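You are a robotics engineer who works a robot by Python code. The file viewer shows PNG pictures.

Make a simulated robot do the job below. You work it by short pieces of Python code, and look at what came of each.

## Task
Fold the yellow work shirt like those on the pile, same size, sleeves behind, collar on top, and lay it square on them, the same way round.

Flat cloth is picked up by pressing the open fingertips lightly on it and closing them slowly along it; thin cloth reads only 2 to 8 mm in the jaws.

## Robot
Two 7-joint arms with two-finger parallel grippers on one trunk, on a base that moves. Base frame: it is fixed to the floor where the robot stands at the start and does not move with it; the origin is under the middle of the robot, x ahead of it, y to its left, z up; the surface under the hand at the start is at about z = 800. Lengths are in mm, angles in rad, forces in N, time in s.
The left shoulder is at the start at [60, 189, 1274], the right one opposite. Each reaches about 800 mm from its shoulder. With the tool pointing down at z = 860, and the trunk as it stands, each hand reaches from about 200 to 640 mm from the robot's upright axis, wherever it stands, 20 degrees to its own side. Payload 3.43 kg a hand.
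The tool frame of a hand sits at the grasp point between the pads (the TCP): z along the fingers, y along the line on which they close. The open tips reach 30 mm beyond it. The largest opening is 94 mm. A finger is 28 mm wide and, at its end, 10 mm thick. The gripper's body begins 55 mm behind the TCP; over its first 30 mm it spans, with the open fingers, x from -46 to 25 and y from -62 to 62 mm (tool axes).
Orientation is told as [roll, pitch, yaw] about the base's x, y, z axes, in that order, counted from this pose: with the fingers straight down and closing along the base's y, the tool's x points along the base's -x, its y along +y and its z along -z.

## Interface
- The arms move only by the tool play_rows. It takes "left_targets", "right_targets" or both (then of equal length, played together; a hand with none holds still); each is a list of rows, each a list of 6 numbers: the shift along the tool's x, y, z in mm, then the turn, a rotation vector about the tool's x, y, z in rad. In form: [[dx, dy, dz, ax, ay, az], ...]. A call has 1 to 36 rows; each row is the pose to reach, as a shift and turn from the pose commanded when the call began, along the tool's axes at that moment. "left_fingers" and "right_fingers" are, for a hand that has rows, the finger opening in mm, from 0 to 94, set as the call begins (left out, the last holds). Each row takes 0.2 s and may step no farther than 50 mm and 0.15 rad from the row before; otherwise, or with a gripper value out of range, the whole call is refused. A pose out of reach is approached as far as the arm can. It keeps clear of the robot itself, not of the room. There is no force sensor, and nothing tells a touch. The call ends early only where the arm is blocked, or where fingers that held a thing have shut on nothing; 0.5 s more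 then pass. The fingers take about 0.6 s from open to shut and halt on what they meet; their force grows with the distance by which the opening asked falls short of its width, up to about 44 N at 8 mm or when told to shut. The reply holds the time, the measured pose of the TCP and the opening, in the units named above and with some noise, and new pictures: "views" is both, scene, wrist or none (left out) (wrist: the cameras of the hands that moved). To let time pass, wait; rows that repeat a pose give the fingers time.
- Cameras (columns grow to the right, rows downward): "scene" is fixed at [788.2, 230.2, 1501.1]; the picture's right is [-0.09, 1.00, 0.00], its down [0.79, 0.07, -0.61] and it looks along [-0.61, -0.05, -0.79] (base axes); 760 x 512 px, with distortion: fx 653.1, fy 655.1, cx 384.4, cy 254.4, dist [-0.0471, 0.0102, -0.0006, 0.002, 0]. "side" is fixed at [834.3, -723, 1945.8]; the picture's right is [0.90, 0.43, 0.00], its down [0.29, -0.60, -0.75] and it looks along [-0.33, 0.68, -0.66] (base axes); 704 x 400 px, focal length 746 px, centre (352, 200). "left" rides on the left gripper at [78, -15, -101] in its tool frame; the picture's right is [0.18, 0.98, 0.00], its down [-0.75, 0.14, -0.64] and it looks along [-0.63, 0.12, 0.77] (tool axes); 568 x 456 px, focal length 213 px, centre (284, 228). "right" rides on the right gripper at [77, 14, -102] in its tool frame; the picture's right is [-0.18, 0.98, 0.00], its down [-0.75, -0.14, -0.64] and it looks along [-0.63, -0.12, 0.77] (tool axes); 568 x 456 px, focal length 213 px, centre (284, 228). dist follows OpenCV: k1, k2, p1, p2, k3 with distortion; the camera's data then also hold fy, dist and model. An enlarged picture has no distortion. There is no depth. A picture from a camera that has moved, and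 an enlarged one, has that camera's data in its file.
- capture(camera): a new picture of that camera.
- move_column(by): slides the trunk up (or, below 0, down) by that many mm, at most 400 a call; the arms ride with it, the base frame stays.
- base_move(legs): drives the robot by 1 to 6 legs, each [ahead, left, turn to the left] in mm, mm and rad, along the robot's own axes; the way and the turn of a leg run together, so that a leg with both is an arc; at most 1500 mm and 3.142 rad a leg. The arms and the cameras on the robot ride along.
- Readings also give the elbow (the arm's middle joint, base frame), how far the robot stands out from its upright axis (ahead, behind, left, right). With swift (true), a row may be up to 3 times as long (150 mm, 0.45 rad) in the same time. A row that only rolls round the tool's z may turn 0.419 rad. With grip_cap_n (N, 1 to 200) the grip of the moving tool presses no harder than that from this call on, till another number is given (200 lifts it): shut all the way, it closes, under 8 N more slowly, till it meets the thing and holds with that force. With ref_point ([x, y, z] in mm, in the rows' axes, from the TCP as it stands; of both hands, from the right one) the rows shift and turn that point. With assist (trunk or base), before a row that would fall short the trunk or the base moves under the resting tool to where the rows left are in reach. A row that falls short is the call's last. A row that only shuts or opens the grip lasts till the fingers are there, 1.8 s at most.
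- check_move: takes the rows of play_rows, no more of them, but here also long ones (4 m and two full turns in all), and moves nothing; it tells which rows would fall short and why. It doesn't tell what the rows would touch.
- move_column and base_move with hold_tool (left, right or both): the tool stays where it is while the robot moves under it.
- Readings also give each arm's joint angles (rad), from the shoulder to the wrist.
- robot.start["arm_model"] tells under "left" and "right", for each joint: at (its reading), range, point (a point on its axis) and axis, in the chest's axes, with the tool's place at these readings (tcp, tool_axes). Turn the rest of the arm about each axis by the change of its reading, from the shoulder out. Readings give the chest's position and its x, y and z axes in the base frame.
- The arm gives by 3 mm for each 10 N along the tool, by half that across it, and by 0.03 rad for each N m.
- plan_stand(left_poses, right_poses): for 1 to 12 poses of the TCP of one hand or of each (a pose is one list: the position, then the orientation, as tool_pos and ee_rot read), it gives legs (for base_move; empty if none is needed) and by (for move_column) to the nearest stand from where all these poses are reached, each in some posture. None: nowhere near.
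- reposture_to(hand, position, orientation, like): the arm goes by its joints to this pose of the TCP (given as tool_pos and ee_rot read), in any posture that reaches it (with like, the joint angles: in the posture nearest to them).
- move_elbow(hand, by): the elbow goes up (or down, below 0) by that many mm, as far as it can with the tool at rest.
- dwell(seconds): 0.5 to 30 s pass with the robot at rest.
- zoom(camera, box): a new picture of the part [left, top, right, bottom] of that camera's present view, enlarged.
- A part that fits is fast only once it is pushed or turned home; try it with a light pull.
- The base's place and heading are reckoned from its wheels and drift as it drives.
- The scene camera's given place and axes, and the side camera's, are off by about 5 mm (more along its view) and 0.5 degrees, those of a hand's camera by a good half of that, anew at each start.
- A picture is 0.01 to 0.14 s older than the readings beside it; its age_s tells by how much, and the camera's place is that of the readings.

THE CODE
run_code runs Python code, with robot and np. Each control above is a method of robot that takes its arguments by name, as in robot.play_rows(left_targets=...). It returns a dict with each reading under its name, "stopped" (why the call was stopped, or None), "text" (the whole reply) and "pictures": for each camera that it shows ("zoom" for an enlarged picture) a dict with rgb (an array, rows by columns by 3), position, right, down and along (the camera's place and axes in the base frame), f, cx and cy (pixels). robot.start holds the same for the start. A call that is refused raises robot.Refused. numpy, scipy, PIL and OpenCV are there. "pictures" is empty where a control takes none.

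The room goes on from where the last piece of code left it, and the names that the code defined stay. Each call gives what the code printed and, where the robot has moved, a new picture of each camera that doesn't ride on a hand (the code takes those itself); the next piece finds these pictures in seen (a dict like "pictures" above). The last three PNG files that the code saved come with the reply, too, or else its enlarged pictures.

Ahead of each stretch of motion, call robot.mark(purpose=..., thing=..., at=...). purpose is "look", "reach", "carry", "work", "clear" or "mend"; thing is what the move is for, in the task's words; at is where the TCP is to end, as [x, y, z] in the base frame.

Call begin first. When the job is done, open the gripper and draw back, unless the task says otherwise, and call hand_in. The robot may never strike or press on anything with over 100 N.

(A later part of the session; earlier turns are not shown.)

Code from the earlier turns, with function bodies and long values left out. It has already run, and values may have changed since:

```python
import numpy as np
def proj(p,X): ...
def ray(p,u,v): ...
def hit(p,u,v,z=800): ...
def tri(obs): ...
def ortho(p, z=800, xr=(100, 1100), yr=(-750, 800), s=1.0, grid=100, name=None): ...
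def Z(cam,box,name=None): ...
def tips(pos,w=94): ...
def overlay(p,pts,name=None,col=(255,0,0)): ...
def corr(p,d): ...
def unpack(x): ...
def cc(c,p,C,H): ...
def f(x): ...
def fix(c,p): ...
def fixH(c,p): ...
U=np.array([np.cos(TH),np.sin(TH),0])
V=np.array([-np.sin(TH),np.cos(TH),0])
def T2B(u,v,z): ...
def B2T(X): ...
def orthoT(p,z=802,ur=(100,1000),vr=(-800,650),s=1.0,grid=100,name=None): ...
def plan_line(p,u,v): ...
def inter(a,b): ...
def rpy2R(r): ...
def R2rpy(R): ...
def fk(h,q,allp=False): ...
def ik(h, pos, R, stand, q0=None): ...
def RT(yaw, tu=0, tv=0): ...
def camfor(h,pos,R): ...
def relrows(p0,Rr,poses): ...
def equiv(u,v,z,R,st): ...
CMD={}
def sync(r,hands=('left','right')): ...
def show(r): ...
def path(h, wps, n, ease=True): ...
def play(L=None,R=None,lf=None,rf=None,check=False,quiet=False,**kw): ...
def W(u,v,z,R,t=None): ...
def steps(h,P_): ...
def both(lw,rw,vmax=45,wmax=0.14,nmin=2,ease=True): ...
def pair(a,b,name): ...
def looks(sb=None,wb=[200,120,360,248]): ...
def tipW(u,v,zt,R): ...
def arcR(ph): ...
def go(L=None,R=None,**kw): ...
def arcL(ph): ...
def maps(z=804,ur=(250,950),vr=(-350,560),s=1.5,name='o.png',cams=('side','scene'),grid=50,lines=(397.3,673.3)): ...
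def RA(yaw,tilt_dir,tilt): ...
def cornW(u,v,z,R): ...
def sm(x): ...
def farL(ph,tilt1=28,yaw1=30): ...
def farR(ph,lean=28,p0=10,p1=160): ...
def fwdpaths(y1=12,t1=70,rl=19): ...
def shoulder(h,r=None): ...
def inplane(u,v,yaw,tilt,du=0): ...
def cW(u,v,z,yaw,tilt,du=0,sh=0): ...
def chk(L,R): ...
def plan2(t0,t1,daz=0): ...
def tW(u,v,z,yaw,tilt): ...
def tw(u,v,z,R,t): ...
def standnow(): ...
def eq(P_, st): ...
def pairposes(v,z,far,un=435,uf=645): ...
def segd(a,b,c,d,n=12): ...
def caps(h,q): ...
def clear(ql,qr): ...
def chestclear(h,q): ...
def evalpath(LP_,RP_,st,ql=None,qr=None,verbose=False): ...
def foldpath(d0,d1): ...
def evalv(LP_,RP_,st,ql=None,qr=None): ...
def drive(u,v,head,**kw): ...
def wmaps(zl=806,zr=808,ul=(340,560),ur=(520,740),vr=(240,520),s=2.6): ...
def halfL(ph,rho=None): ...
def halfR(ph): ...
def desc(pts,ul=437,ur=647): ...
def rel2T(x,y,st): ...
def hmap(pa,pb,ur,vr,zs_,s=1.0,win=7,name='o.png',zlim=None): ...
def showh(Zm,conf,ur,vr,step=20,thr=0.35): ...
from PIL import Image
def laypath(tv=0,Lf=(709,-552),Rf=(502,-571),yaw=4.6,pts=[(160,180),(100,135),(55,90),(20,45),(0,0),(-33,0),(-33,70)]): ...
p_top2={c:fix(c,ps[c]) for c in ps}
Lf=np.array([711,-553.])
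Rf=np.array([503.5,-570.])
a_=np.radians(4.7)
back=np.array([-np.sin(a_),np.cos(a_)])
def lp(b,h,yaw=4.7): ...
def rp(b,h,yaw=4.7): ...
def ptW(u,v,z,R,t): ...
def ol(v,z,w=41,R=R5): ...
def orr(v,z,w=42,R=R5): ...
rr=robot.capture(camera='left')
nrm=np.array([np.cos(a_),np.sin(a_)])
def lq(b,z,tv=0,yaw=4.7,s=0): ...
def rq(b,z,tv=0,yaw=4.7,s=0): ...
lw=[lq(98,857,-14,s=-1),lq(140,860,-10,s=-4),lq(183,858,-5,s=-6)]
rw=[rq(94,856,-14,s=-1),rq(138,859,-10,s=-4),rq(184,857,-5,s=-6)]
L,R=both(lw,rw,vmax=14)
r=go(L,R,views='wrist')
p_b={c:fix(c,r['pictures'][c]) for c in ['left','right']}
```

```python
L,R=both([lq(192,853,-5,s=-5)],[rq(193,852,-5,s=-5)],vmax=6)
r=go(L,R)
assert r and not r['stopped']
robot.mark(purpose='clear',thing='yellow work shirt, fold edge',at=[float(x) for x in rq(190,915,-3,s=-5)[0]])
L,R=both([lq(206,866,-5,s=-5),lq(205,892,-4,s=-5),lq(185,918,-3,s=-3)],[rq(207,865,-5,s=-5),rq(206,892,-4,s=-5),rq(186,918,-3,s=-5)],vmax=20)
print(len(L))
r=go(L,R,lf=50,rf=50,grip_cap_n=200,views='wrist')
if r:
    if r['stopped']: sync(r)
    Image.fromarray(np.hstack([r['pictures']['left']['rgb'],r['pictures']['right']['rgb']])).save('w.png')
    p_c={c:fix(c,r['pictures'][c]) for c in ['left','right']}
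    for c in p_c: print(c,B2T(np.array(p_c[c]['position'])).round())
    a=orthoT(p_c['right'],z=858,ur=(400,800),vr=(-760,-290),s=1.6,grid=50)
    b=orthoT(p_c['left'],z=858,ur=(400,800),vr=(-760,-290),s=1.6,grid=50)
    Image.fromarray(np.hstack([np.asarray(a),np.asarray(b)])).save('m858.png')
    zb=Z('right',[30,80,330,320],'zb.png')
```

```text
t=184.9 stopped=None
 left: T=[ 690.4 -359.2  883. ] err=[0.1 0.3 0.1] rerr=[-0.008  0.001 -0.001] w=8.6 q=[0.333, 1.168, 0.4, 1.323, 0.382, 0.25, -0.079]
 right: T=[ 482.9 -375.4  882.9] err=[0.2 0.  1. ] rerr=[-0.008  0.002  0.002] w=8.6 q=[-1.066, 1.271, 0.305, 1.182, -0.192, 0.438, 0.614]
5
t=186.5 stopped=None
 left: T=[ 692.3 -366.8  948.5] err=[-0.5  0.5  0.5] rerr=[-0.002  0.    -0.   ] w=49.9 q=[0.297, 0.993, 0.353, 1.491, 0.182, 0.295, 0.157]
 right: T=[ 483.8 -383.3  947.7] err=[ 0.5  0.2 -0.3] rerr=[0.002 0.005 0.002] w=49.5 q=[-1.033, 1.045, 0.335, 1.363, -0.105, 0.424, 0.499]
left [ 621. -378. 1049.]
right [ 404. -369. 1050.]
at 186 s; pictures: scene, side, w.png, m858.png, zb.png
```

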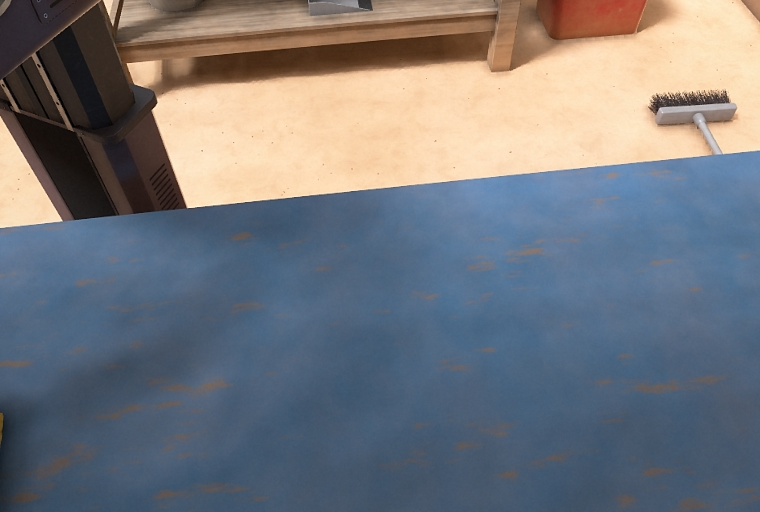

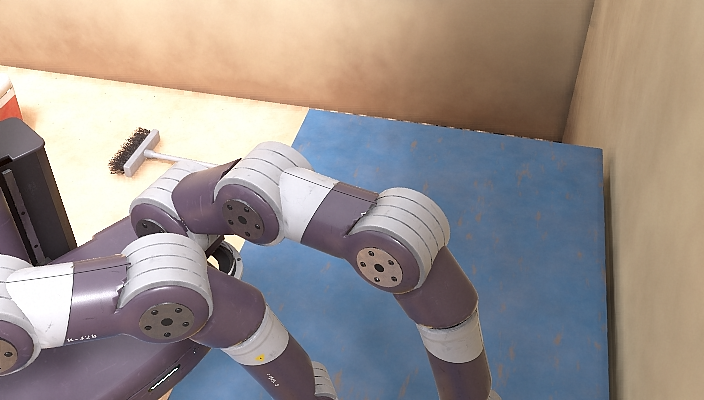

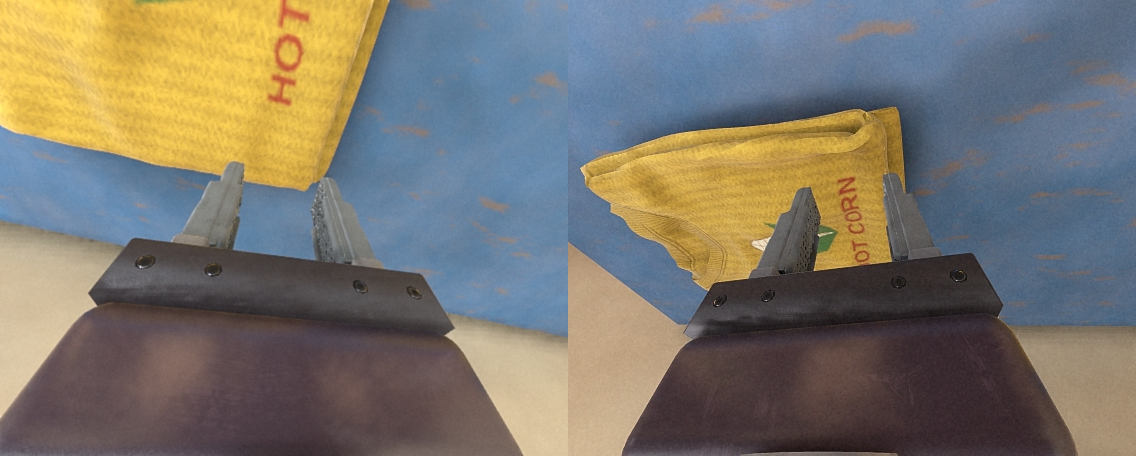

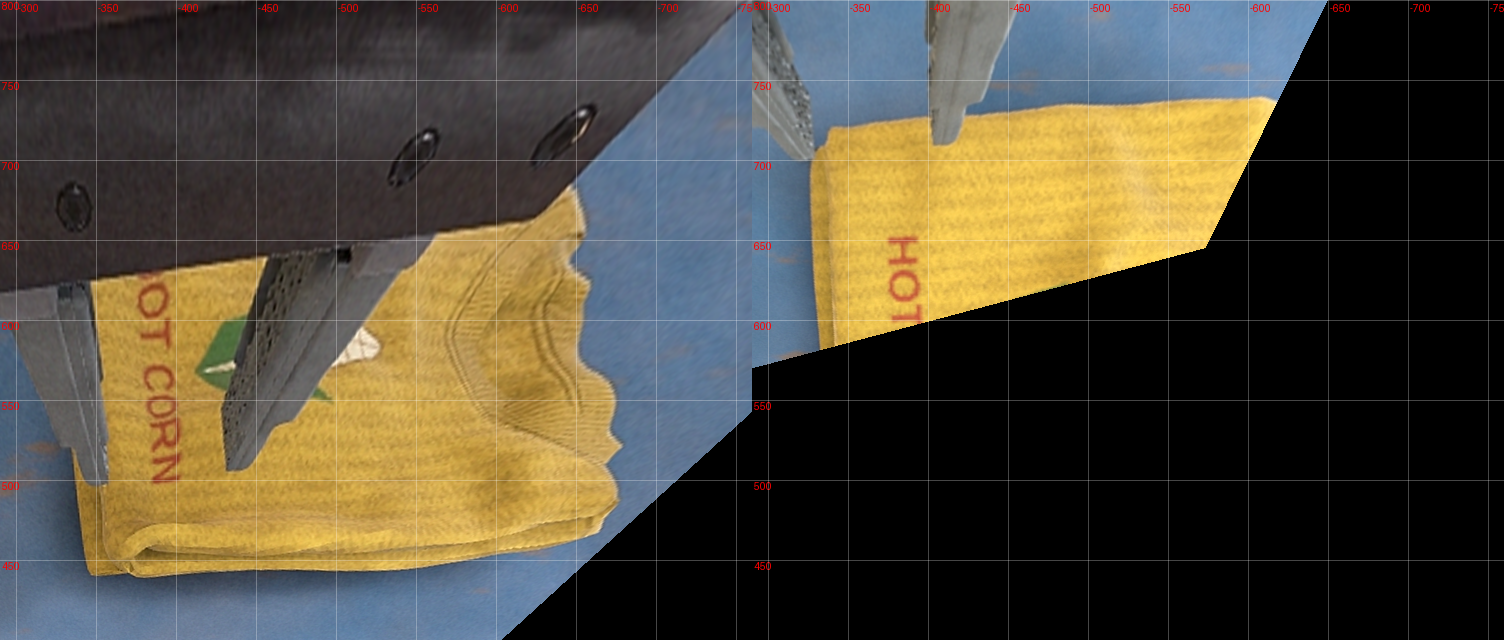

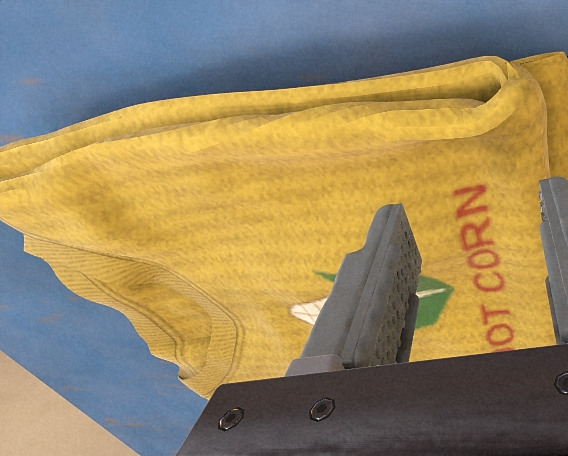

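```python
def show_cam(P):
    pos,R=P; c=pos+R@np.array([77,14,-102.]); d=R@np.array([-0.63,-0.12,0.77])
    print('cam',B2T(c).round(),'dir',np.round([d@U[:3] if len(U)==3 else d[:2]@U, d@V[:3] if len(V)==3 else d[:2]@V,d[2]],2))
Pv=tipW(600,-675,925,RT(85,0,25)); show_cam(Pv)
mid=tipW(520,-560,935,RT(45,0,8))
evalv([CMD['left']]*2,[mid,Pv],standnow())
L,R=both(None,[mid,Pv],vmax=45,wmax=0.14)
print(len(R)); print(chk(None,R))
```

```text
cam [ 579. -799. 1013.] dir [ 0.17  0.88 -0.44]
[ 693 -367  948] err 0 0 clr 135 (5, 4) chest 248 182 [0.3 1.  0.3 1.5 0.2 0.3 0.2] [-0.5  0.9  0.6  1.3  0.3  0.4 -1.1]
[ 693 -367  948] err 0 11 clr 257 (0, 1) chest 248 212 [0.3 1.  0.3 1.5 0.2 0.3 0.2] [-0.2  1.6 -0.2  1.1  0.5  0.9 -2.2]
14
right hand would fall short: row 14 (row 14: joint 6 at its end (1 is at the shoulder); short by 8.0 mm and 0.035 rad; another posture of the arm reaches the last pose; with assist the robot looks for a place from which the rows are in reach)
at 186 s; pictures: scene, side
```

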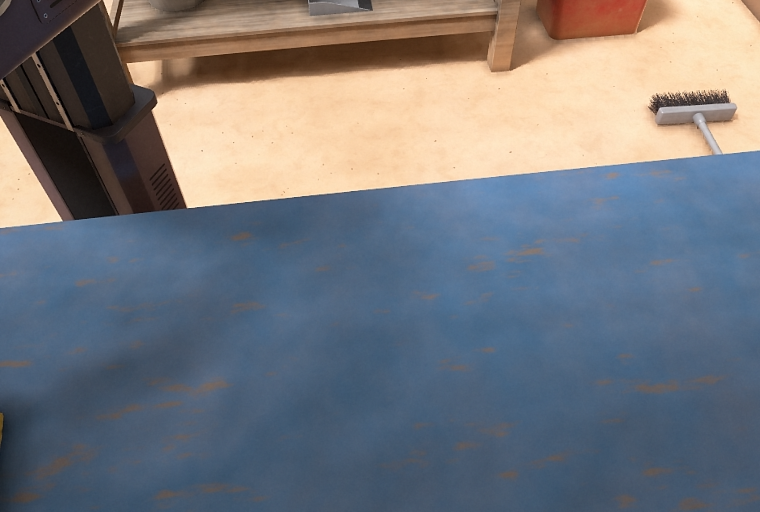

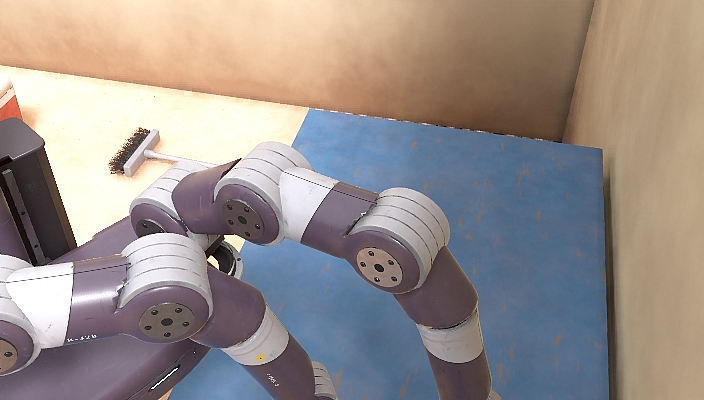

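```python
Pv=tipW(590,-690,920,RT(68,10,20)); show_cam(Pv)
mid=tipW(520,-560,935,RT(35,3,7))
L,R=both(None,[mid,Pv],vmax=45,wmax=0.14)
robot.mark(purpose='look',thing='collar end of the yellow work shirt on the pile',at=[float(x) for x in Pv[0]])
r=go(None,R,views='wrist')
if r:
    if r['stopped']: sync(r)
    p_e=fix('right',r['pictures']['right'])
    Image.fromarray(p_e['rgb']).resize((1136,912),Image.LANCZOS).save('w.png')
    za=Z('right',[100,60,300,220],'za.png'); zb=Z('right',[270,60,470,220],'zb.png')
```

```text
cam [ 531. -797. 1013.] dir [ 0.44  0.77 -0.47]
t=189.5 stopped=None
 left: T=[ 692.4 -366.5  948.4] err=[-0.4  0.8  0.4] rerr=[-0.004 -0.     0.001] w=49.9 q=[0.3, 0.979, 0.401, 1.452, 0.185, 0.298, 0.152]
 right: T=[ 585.3 -699.8  947.9] err=[0.2 0.5 0.1] rerr=[-0.003 -0.002 -0.001] w=49.5 q=[-0.147, 1.18, 0.421, 0.913, 0.621, 0.703, -2.114]
at 189 s; pictures: scene, side, w.png, za.png, zb.png
```

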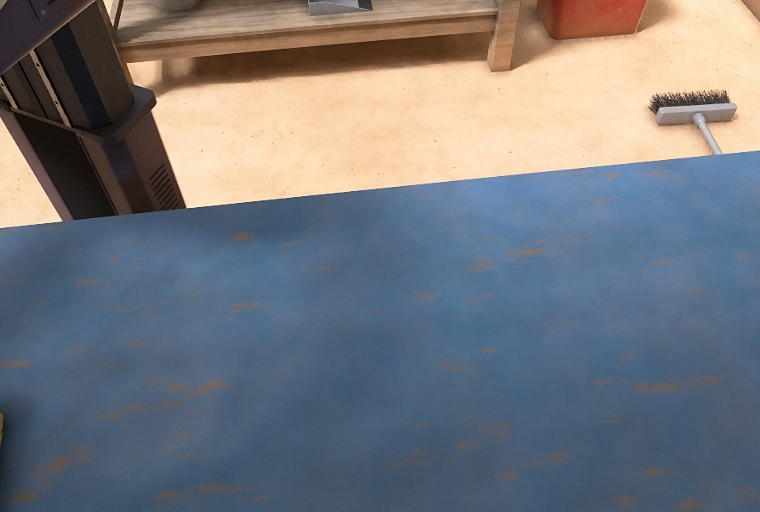

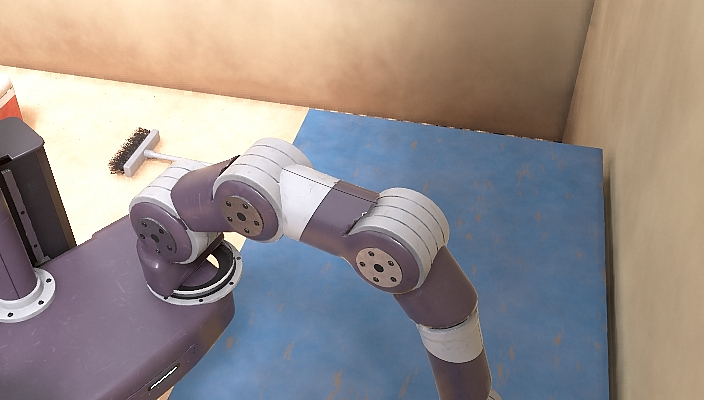

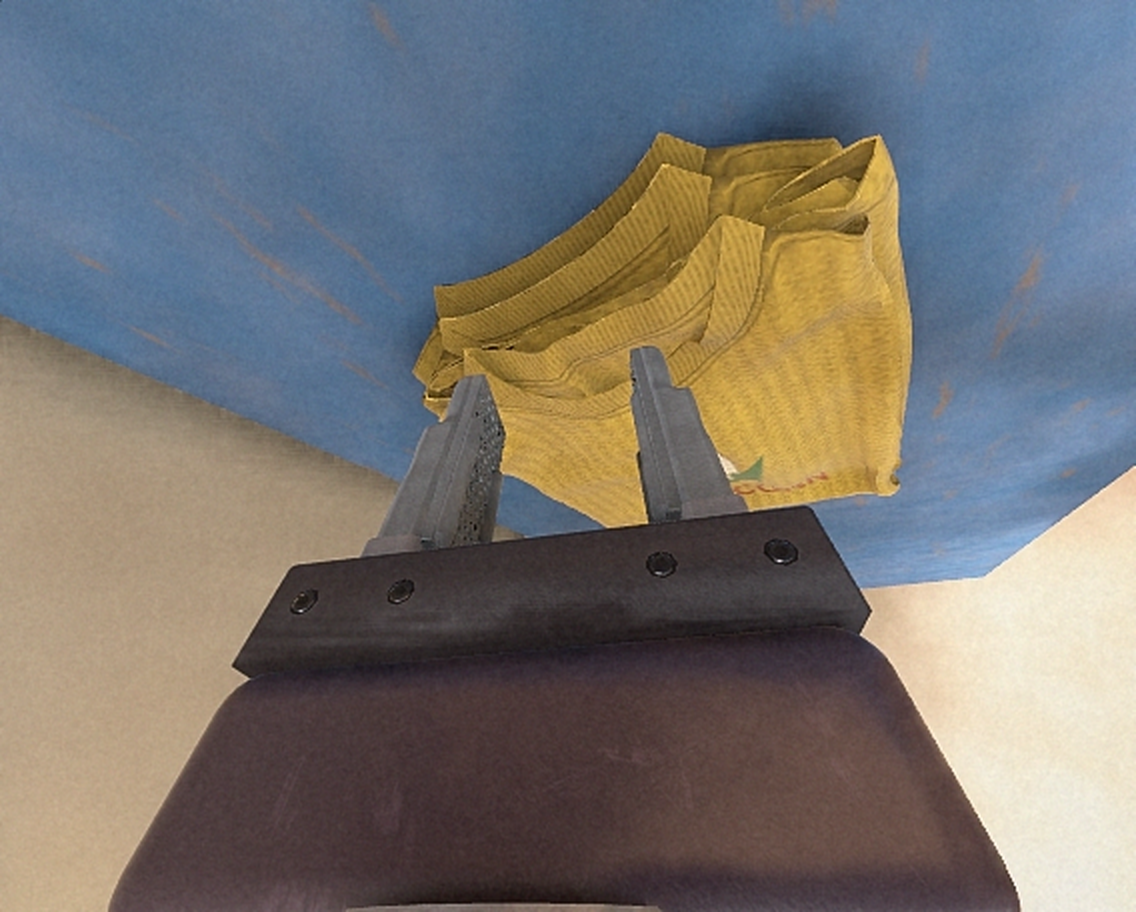

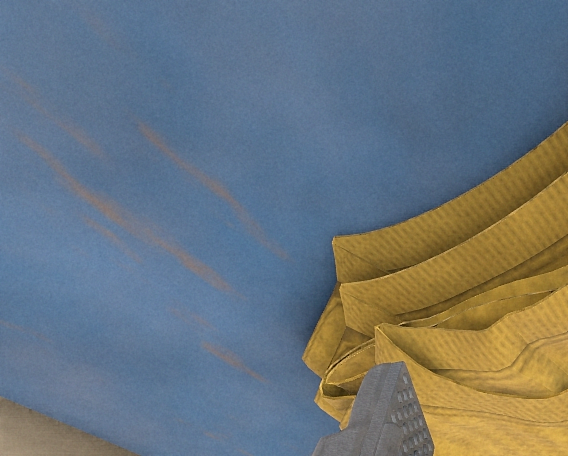

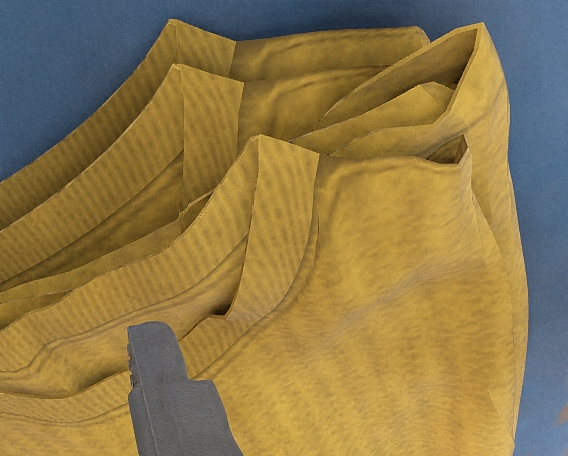

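```python
def zp(x,y,box): s=568/(box[2]-box[0]); return (box[0]+x/s, box[1]+y/s)
bB=[270,60,470,220]; bA=[100,60,300,220]
def viaortho(p,u,v,z): 
    q=proj(p,T2B(u,v,z)); return np.ravel(q)[:2]
pr_c=p_c['right']
pts={'my near tip':(zp(260,135,bB),(522,-678)),
     'my far tip':(zp(376,325,bA),(622,-659)),
     'my hem near corner':(zp(482,23,bB),(467,-663)),
     'my neck near':(zp(319,154,bB),(510,-668))}
for k,(a,b) in pts.items():
    q=viaortho(pr_c,b[0],b[1],858)
    X,res=tri([(p_e,a[0],a[1]),(pr_c,q[0],q[1])]); print(k,B2T(X).round(),np.round(res,1))
for k,a,b in [('pile near tip',zp(177,65,bB),(534,-681)),('pile far tip',zp(341,283,bA),(675,-666))]:
    q=viaortho(p_top2['right'],b[0],b[1],828)
    X,res=tri([(p_e,a[0],a[1]),(p_top2['right'],q[0],q[1])]); print(k,B2T(X).round(),np.round(res,1))
ims=[np.asarray(orthoT(p_e,z=z,ur=(420,800),vr=(-720,-300),s=1.8,grid=50)) for z in (828,860)]
Image.fromarray(np.hstack(ims)).save('m.png')
za=Z('right',[195,140,275,204],'za.png'); zb=Z('right',[340,55,460,151],'zb.png')
```

```text
my near tip [ 523. -679.  857.] [[ 1.1 -1. ]
 [ 0.7  0.7]]
my far tip [ 647. -679.  852.] [[ 6.1 -9.6]
 [ 0.6  7.4]]
my hem near corner [ 470. -674.  850.] [[ 1.7 -1.1]
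 [ 1.2  0.8]]
my neck near [ 511. -666.  859.] [[ 1.3 -1.1]
 [ 0.9  0.8]]
pile near tip [ 538. -687.  821.] [[ 1.4 -1.4]
 [ 0.5  0.8]]
pile far tip [ 683. -673.  819.] [[ 0.2 -0.2]
 [ 0.   0.2]]
at 189 s; pictures: m.png, za.png, zb.png
```

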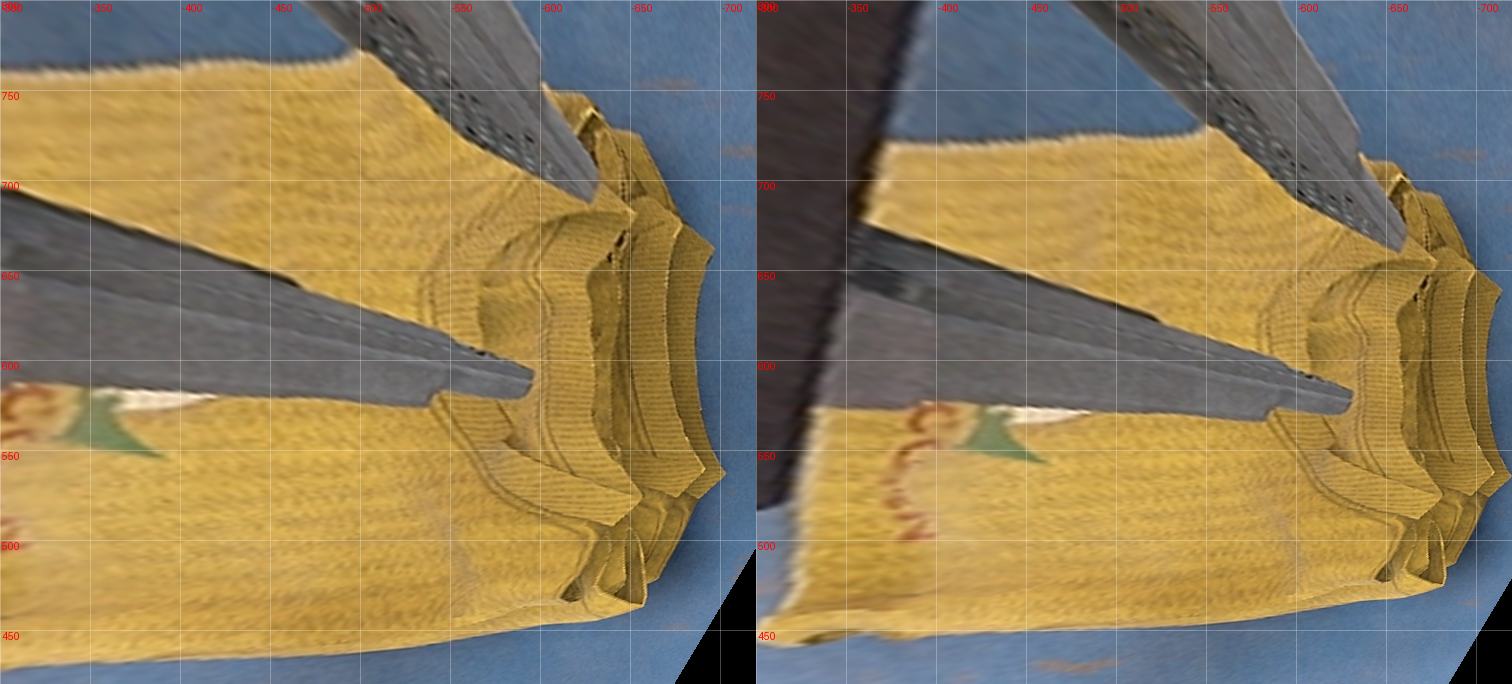

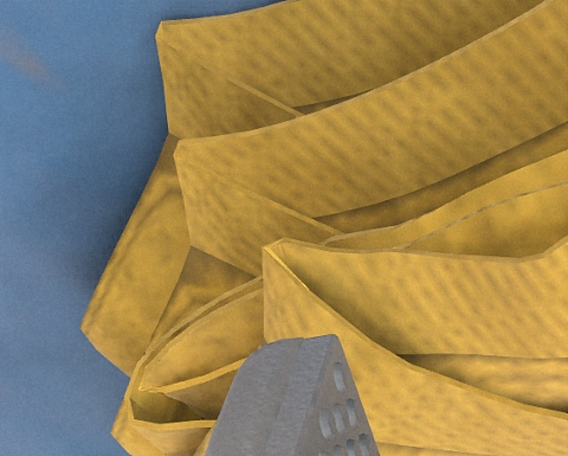

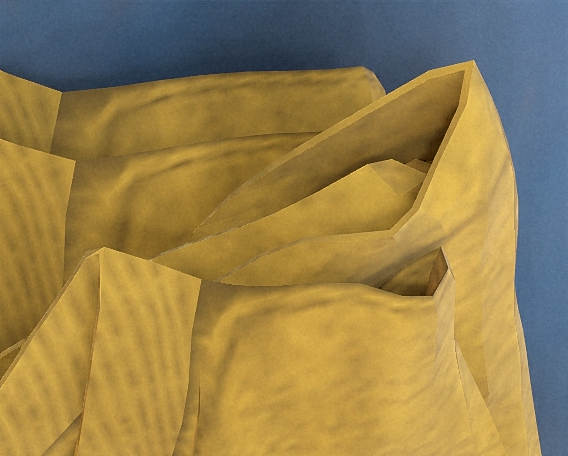

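```python
try:
    out=hmap(p_c['right'],p_e,(440,760),(-690,-340),np.arange(835,900,1.5),s=1.0,win=15,name='h.png')
    print(type(out),len(out))
    showh(out[0],out[1],(440,760),(-690,-340),step=20,thr=0.3)
except Exception as e:
    import traceback; traceback.print_exc()
za=Z('left',[0,0,260,208],'za.png')
zb=Z('right',[220,150,460,290],'zb.png')
```

```text
<class 'tuple'> 2
   u\v -350 -370 -390 -410 -430 -450 -470 -490 -510 -530 -550 -570 -590 -610 -630 -650 -670
   750    .    .    .    .    .    .    .    .    .    .    .    .    .    .    .    .    .
   730    .    .    .    .    .    .    .    .    .    .    .    .    .    .    .    .    .
   710    .    .    .    .    .    .    .    .    .    .    .    .    .    .    .    .    .
   690    .    .    .    .    .    .    .    .    .    .    .    .    .    .    .    .    .
   670    .    .    .    .    .    .    .    .    .    .    .    .    .    .    .    .    .
   650    .    .    .    .    .    .    .    .    .    .    .    .    .    .    .    .    .
   630    .    .    .    .    .    .    .    .    .    .    .    .    .    .    .    .    .
   610    .    .    .    .    .    .    .    .    .    .    .    .    .    .    .    .    .
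   590    .    .    .    .    .    .    .    .    .    .    .    .    .    .    .    .    .
   570    .    .    .    .  895  895    .    .    .    .    .    .    .    .    .    .    .
   550    .    .    .    .    .    .    .    .    .    .    .    .    .    .    .    .    .
   530    .    .    .    .    .    .    .    .    .    .  848  848    .    .    .    .    .
   510    .    .    .    .    .    .    .    .  852  874  852  848    .    .    .    .    .
   490    .    .    .    .    .    .    .  872  872  874    .    .    .    .    .    .    .
   470    .    .  872  872  847  847  868  868  846  842  841  838  836  840  840  841    .
   450  853    .  850  850  846  846  850  848  846  844  841  838  836  838  840  841  846
at 189 s; pictures: za.png, zb.png
```

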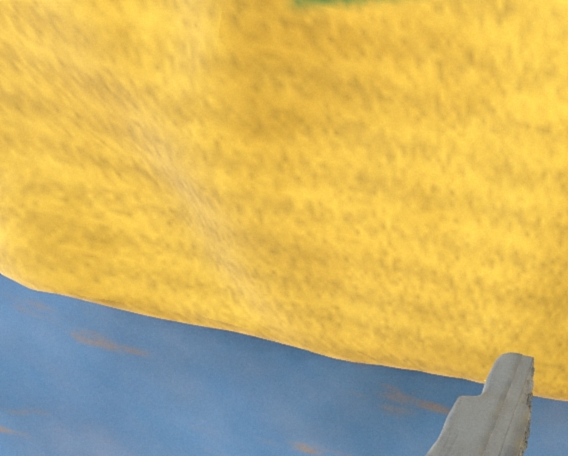

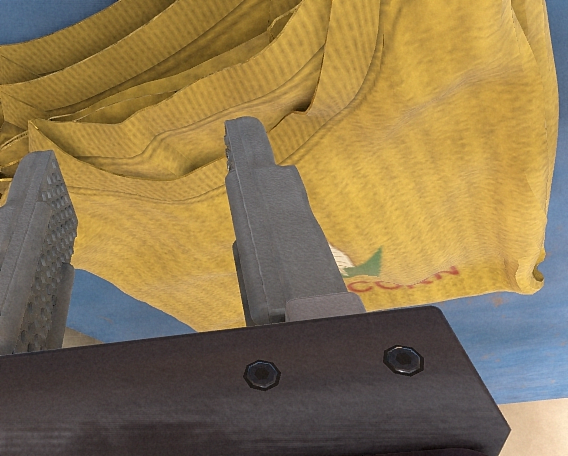

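```python
PL=tipW(695,-410,975,RT(4.7,0,-5)); PR=tipW(560,-640,990,RT(55,5,14)); show_cam(PR)
evalv([PL],[PR],standnow())
L,R=both([PL],[PR],vmax=30,wmax=0.1)
robot.mark(purpose='clear',thing='yellow work shirt on the pile',at=[float(x) for x in PR[0]])
r=go(L,R,lf=90,rf=90,views='wrist')
if r:
    if r['stopped']: sync(r)
    p_f={c:fix(c,r['pictures'][c]) for c in ['left','right']}
    Image.fromarray(np.hstack([r['pictures']['left']['rgb'],r['pictures']['right']['rgb']])).save('w.png')
    a=orthoT(p_f['right'],z=862,ur=(400,800),vr=(-720,-290),s=1.7,grid=50)
    b=orthoT(p_f['left'],z=862,ur=(400,800),vr=(-720,-290),s=1.7,grid=50)
    Image.fromarray(np.hstack([np.asarray(a),np.asarray(b)])).save('m862.png')
    zb=Z('right',[170,40,460,272],'zb.png')
```

```text
cam [ 495. -725. 1099.] dir [ 0.51  0.62 -0.6 ]
[ 695 -407 1005] err 0 0 clr 178 (5, 4) chest 261 232 [0.2 0.9 0.4 1.5 0.2 0.4 0.2] [-0.3  0.9  0.5  1.2  0.5  0.6 -1.6]
t=190.8 stopped=None
 left: T=[ 694.5 -406.6 1005.3] err=[-0.5  0.8  0.4] rerr=[0.001 0.    0.002] w=90.0 q=[0.222, 0.852, 0.367, 1.51, 0.213, 0.393, 0.211]
 right: T=[ 558.  -647.3 1018.7] err=[ 0.5 -0.  -0.3] rerr=[-0.001 -0.001 -0.001] w=89.5 q=[-0.283, 0.85, 0.473, 1.248, 0.469, 0.599, -1.627]
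at 191 s; pictures: scene, side, w.png, m862.png, zb.png
```

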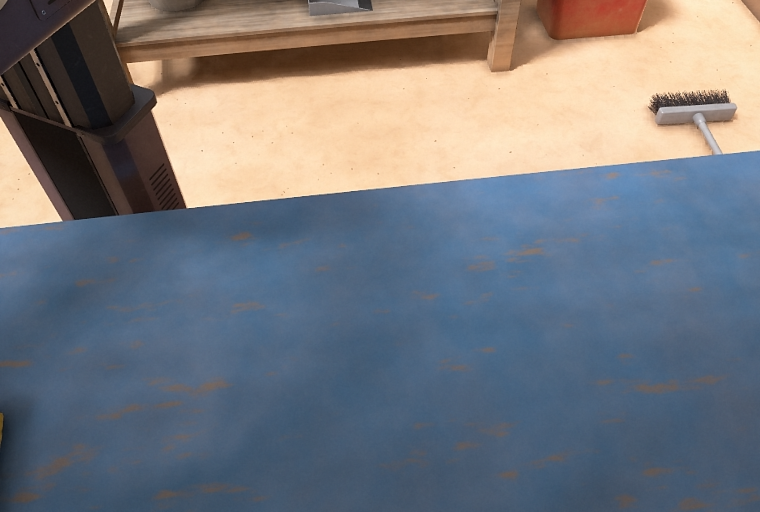

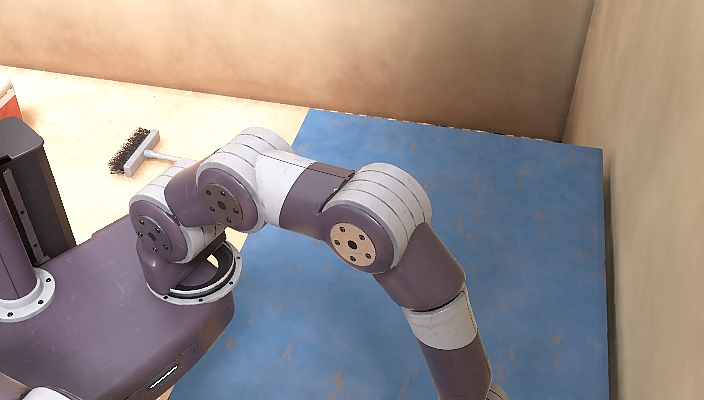

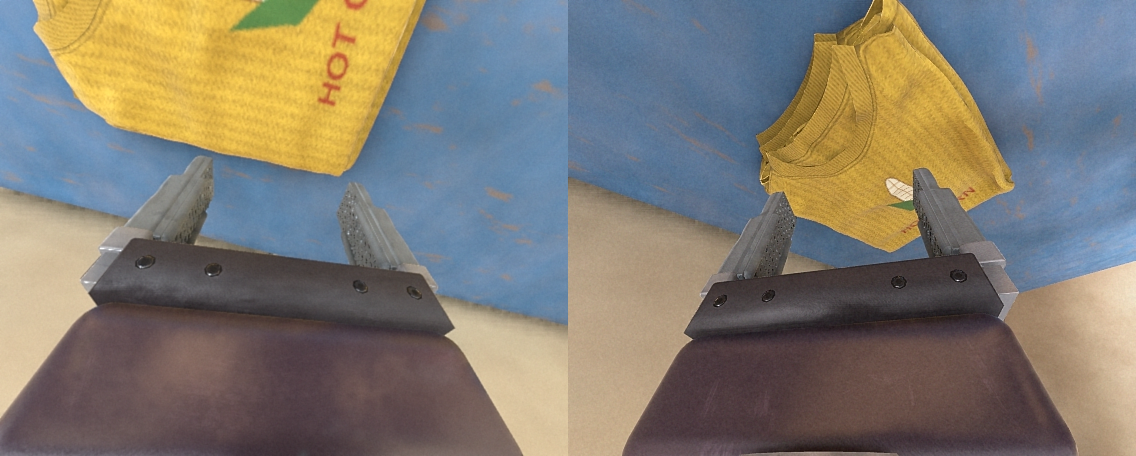

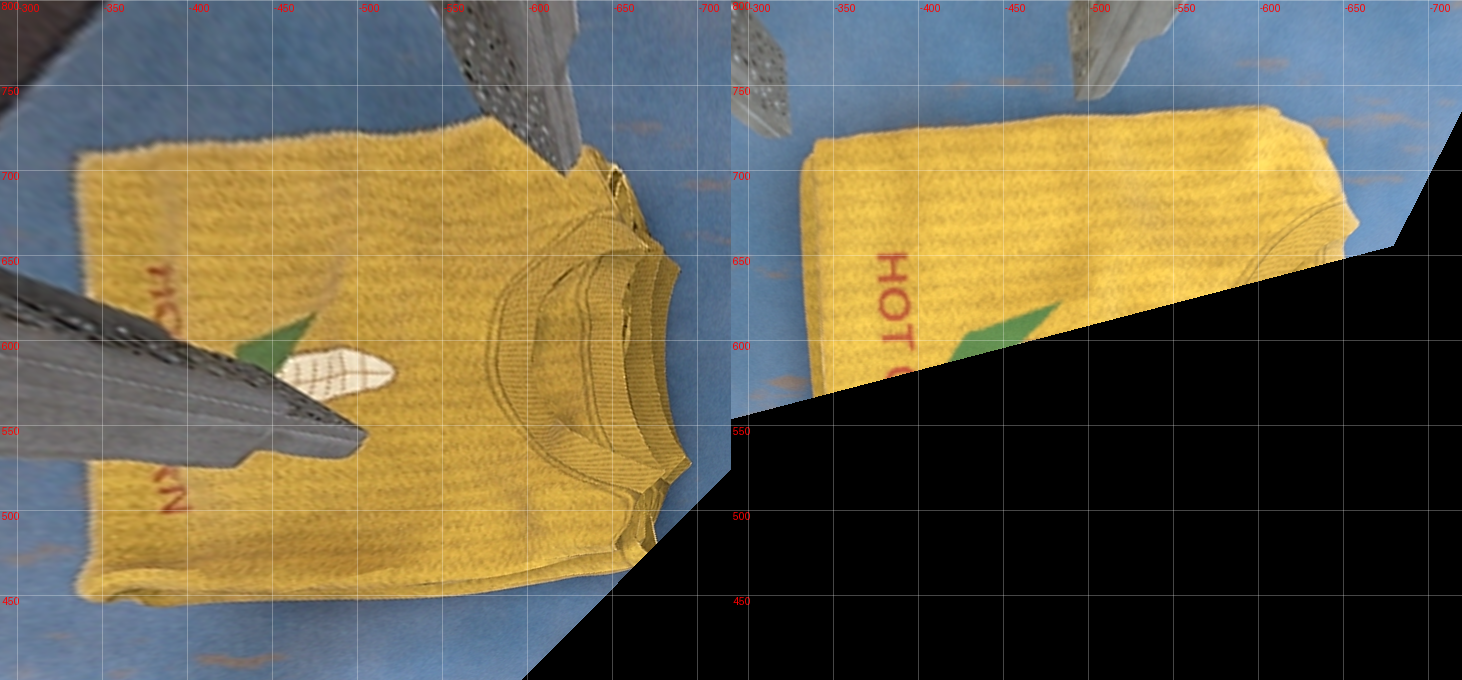

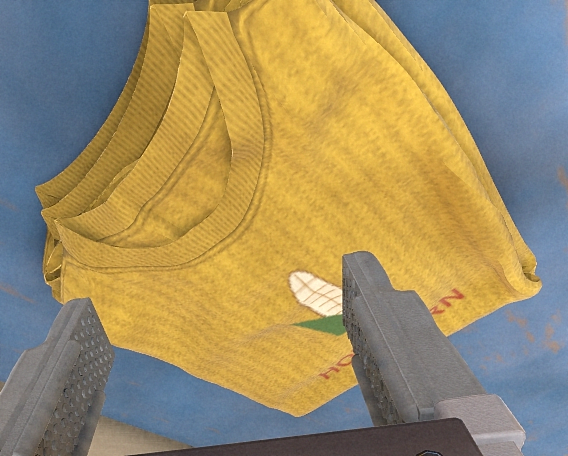

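```python
PL=tipW(625,-385,1015,RT(4.7,0,0)); PR=tipW(460,-590,1020,RT(22,5,4))
evalv([PL],[PR],standnow())
L,R=both([PL],[PR],vmax=32,wmax=0.12)
robot.mark(purpose='clear',thing='yellow work shirt on the pile',at=[float(x) for x in PR[0]])
r=go(L,R,views='wrist')
if r:
    if r['stopped']: sync(r)
    p_g={c:fix(c,r['pictures'][c]) for c in ['left','right']}
    Image.fromarray(np.hstack([r['pictures']['left']['rgb'],r['pictures']['right']['rgb']])).save('w.png')
    ims=[]
    for c in ('right','left'):
        im=orthoT(p_g[c],z=858,ur=(400,800),vr=(-720,-290),s=1.7,grid=50)
        from PIL import ImageDraw
        d=ImageDraw.Draw(im); o=7 if c=='left' else 0
        poly=[(446,-346),(472,-660),(520,-668),(537,-686),(610,-662),(680,-671),(695,-648),(746,-635),(713,-322),(446,-346)]
        d.line([((-290-v)*1.7,(800-u-o)*1.7) for u,v in poly],fill=(255,0,255),width=1)
        ims.append(np.asarray(im))
    Image.fromarray(np.hstack(ims)).save('final.png')
    zb=Z('right',[190,40,480,272],'zb.png')
```

```text
[ 625 -385 1045] err 0 0 clr 135 (5, 4) chest 190 134 [0.2 0.6 0.4 1.8 0.  0.3 0.5] [-0.5  0.6  0.5  1.8  0.4  0.2 -0.8]
t=192.7 stopped=None
 left: T=[ 624.2 -384.1 1045.4] err=[-0.8  0.9  0.4] rerr=[-0.006 -0.004  0.002] w=90.0 q=[0.175, 0.592, 0.44, 1.819, 0.017, 0.284, 0.438]
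 right: T=[ 458.1 -592.1 1050.5] err=[ 0.7 -0.   0.7] rerr=[-0.004 -0.001  0.004] w=89.5 q=[-0.464, 0.513, 0.536, 1.805, 0.342, 0.216, -0.805]
at 193 s; pictures: scene, side, w.png, final.png, zb.png
```

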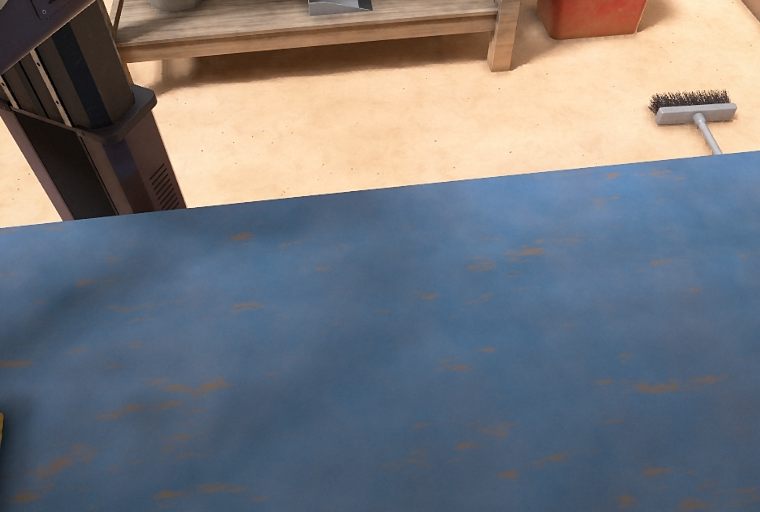

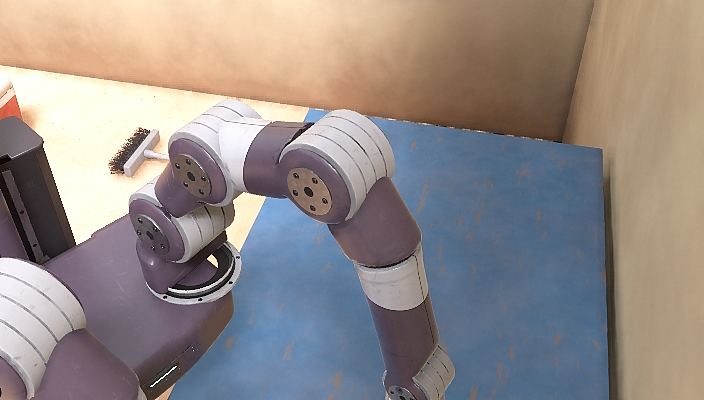

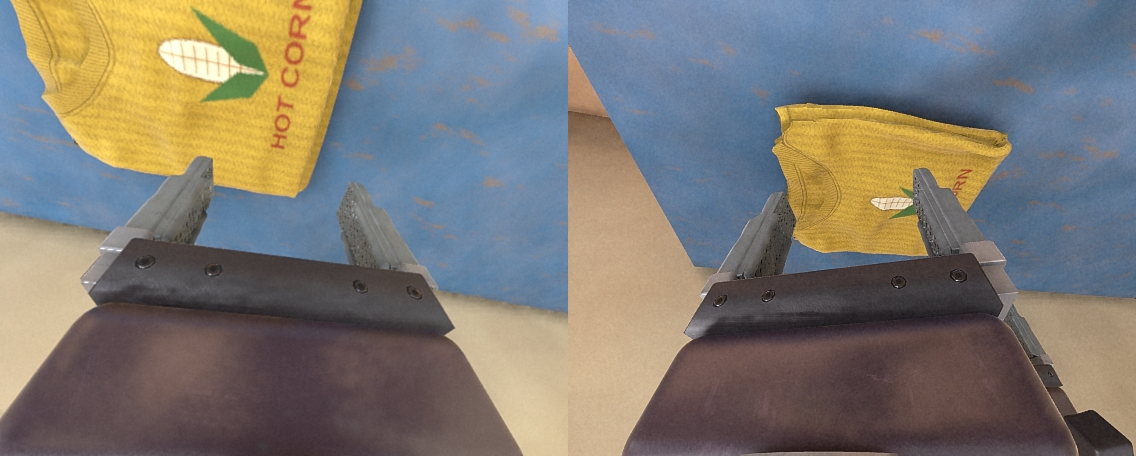

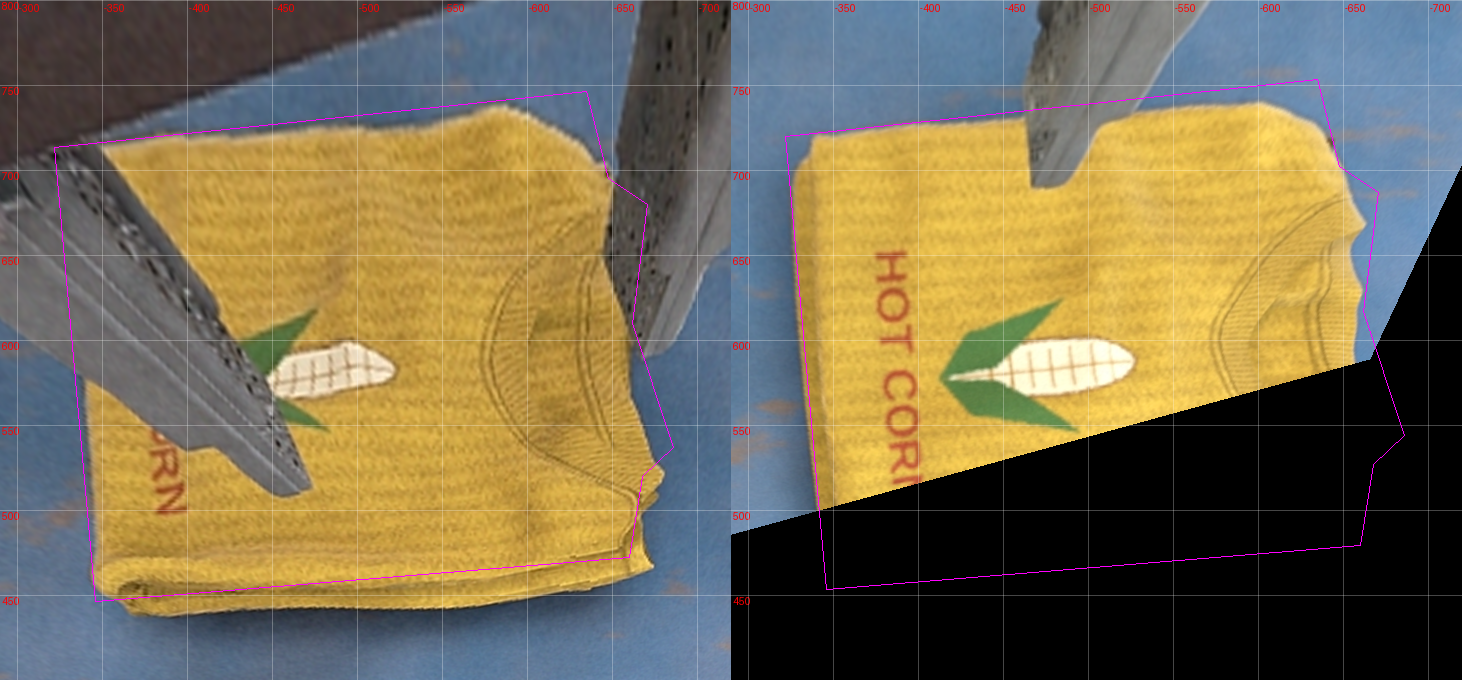

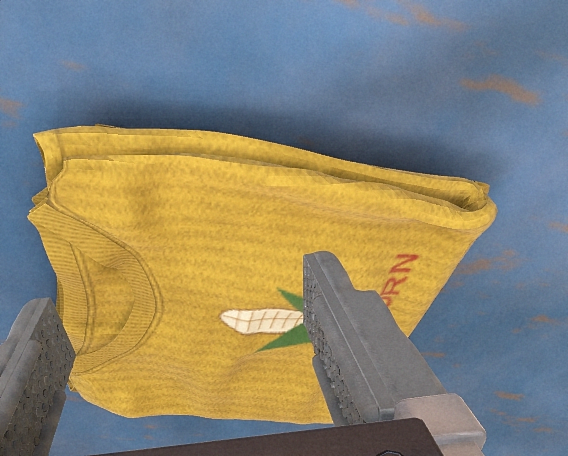

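Request:
hand_in()

```text
Handed in.
```

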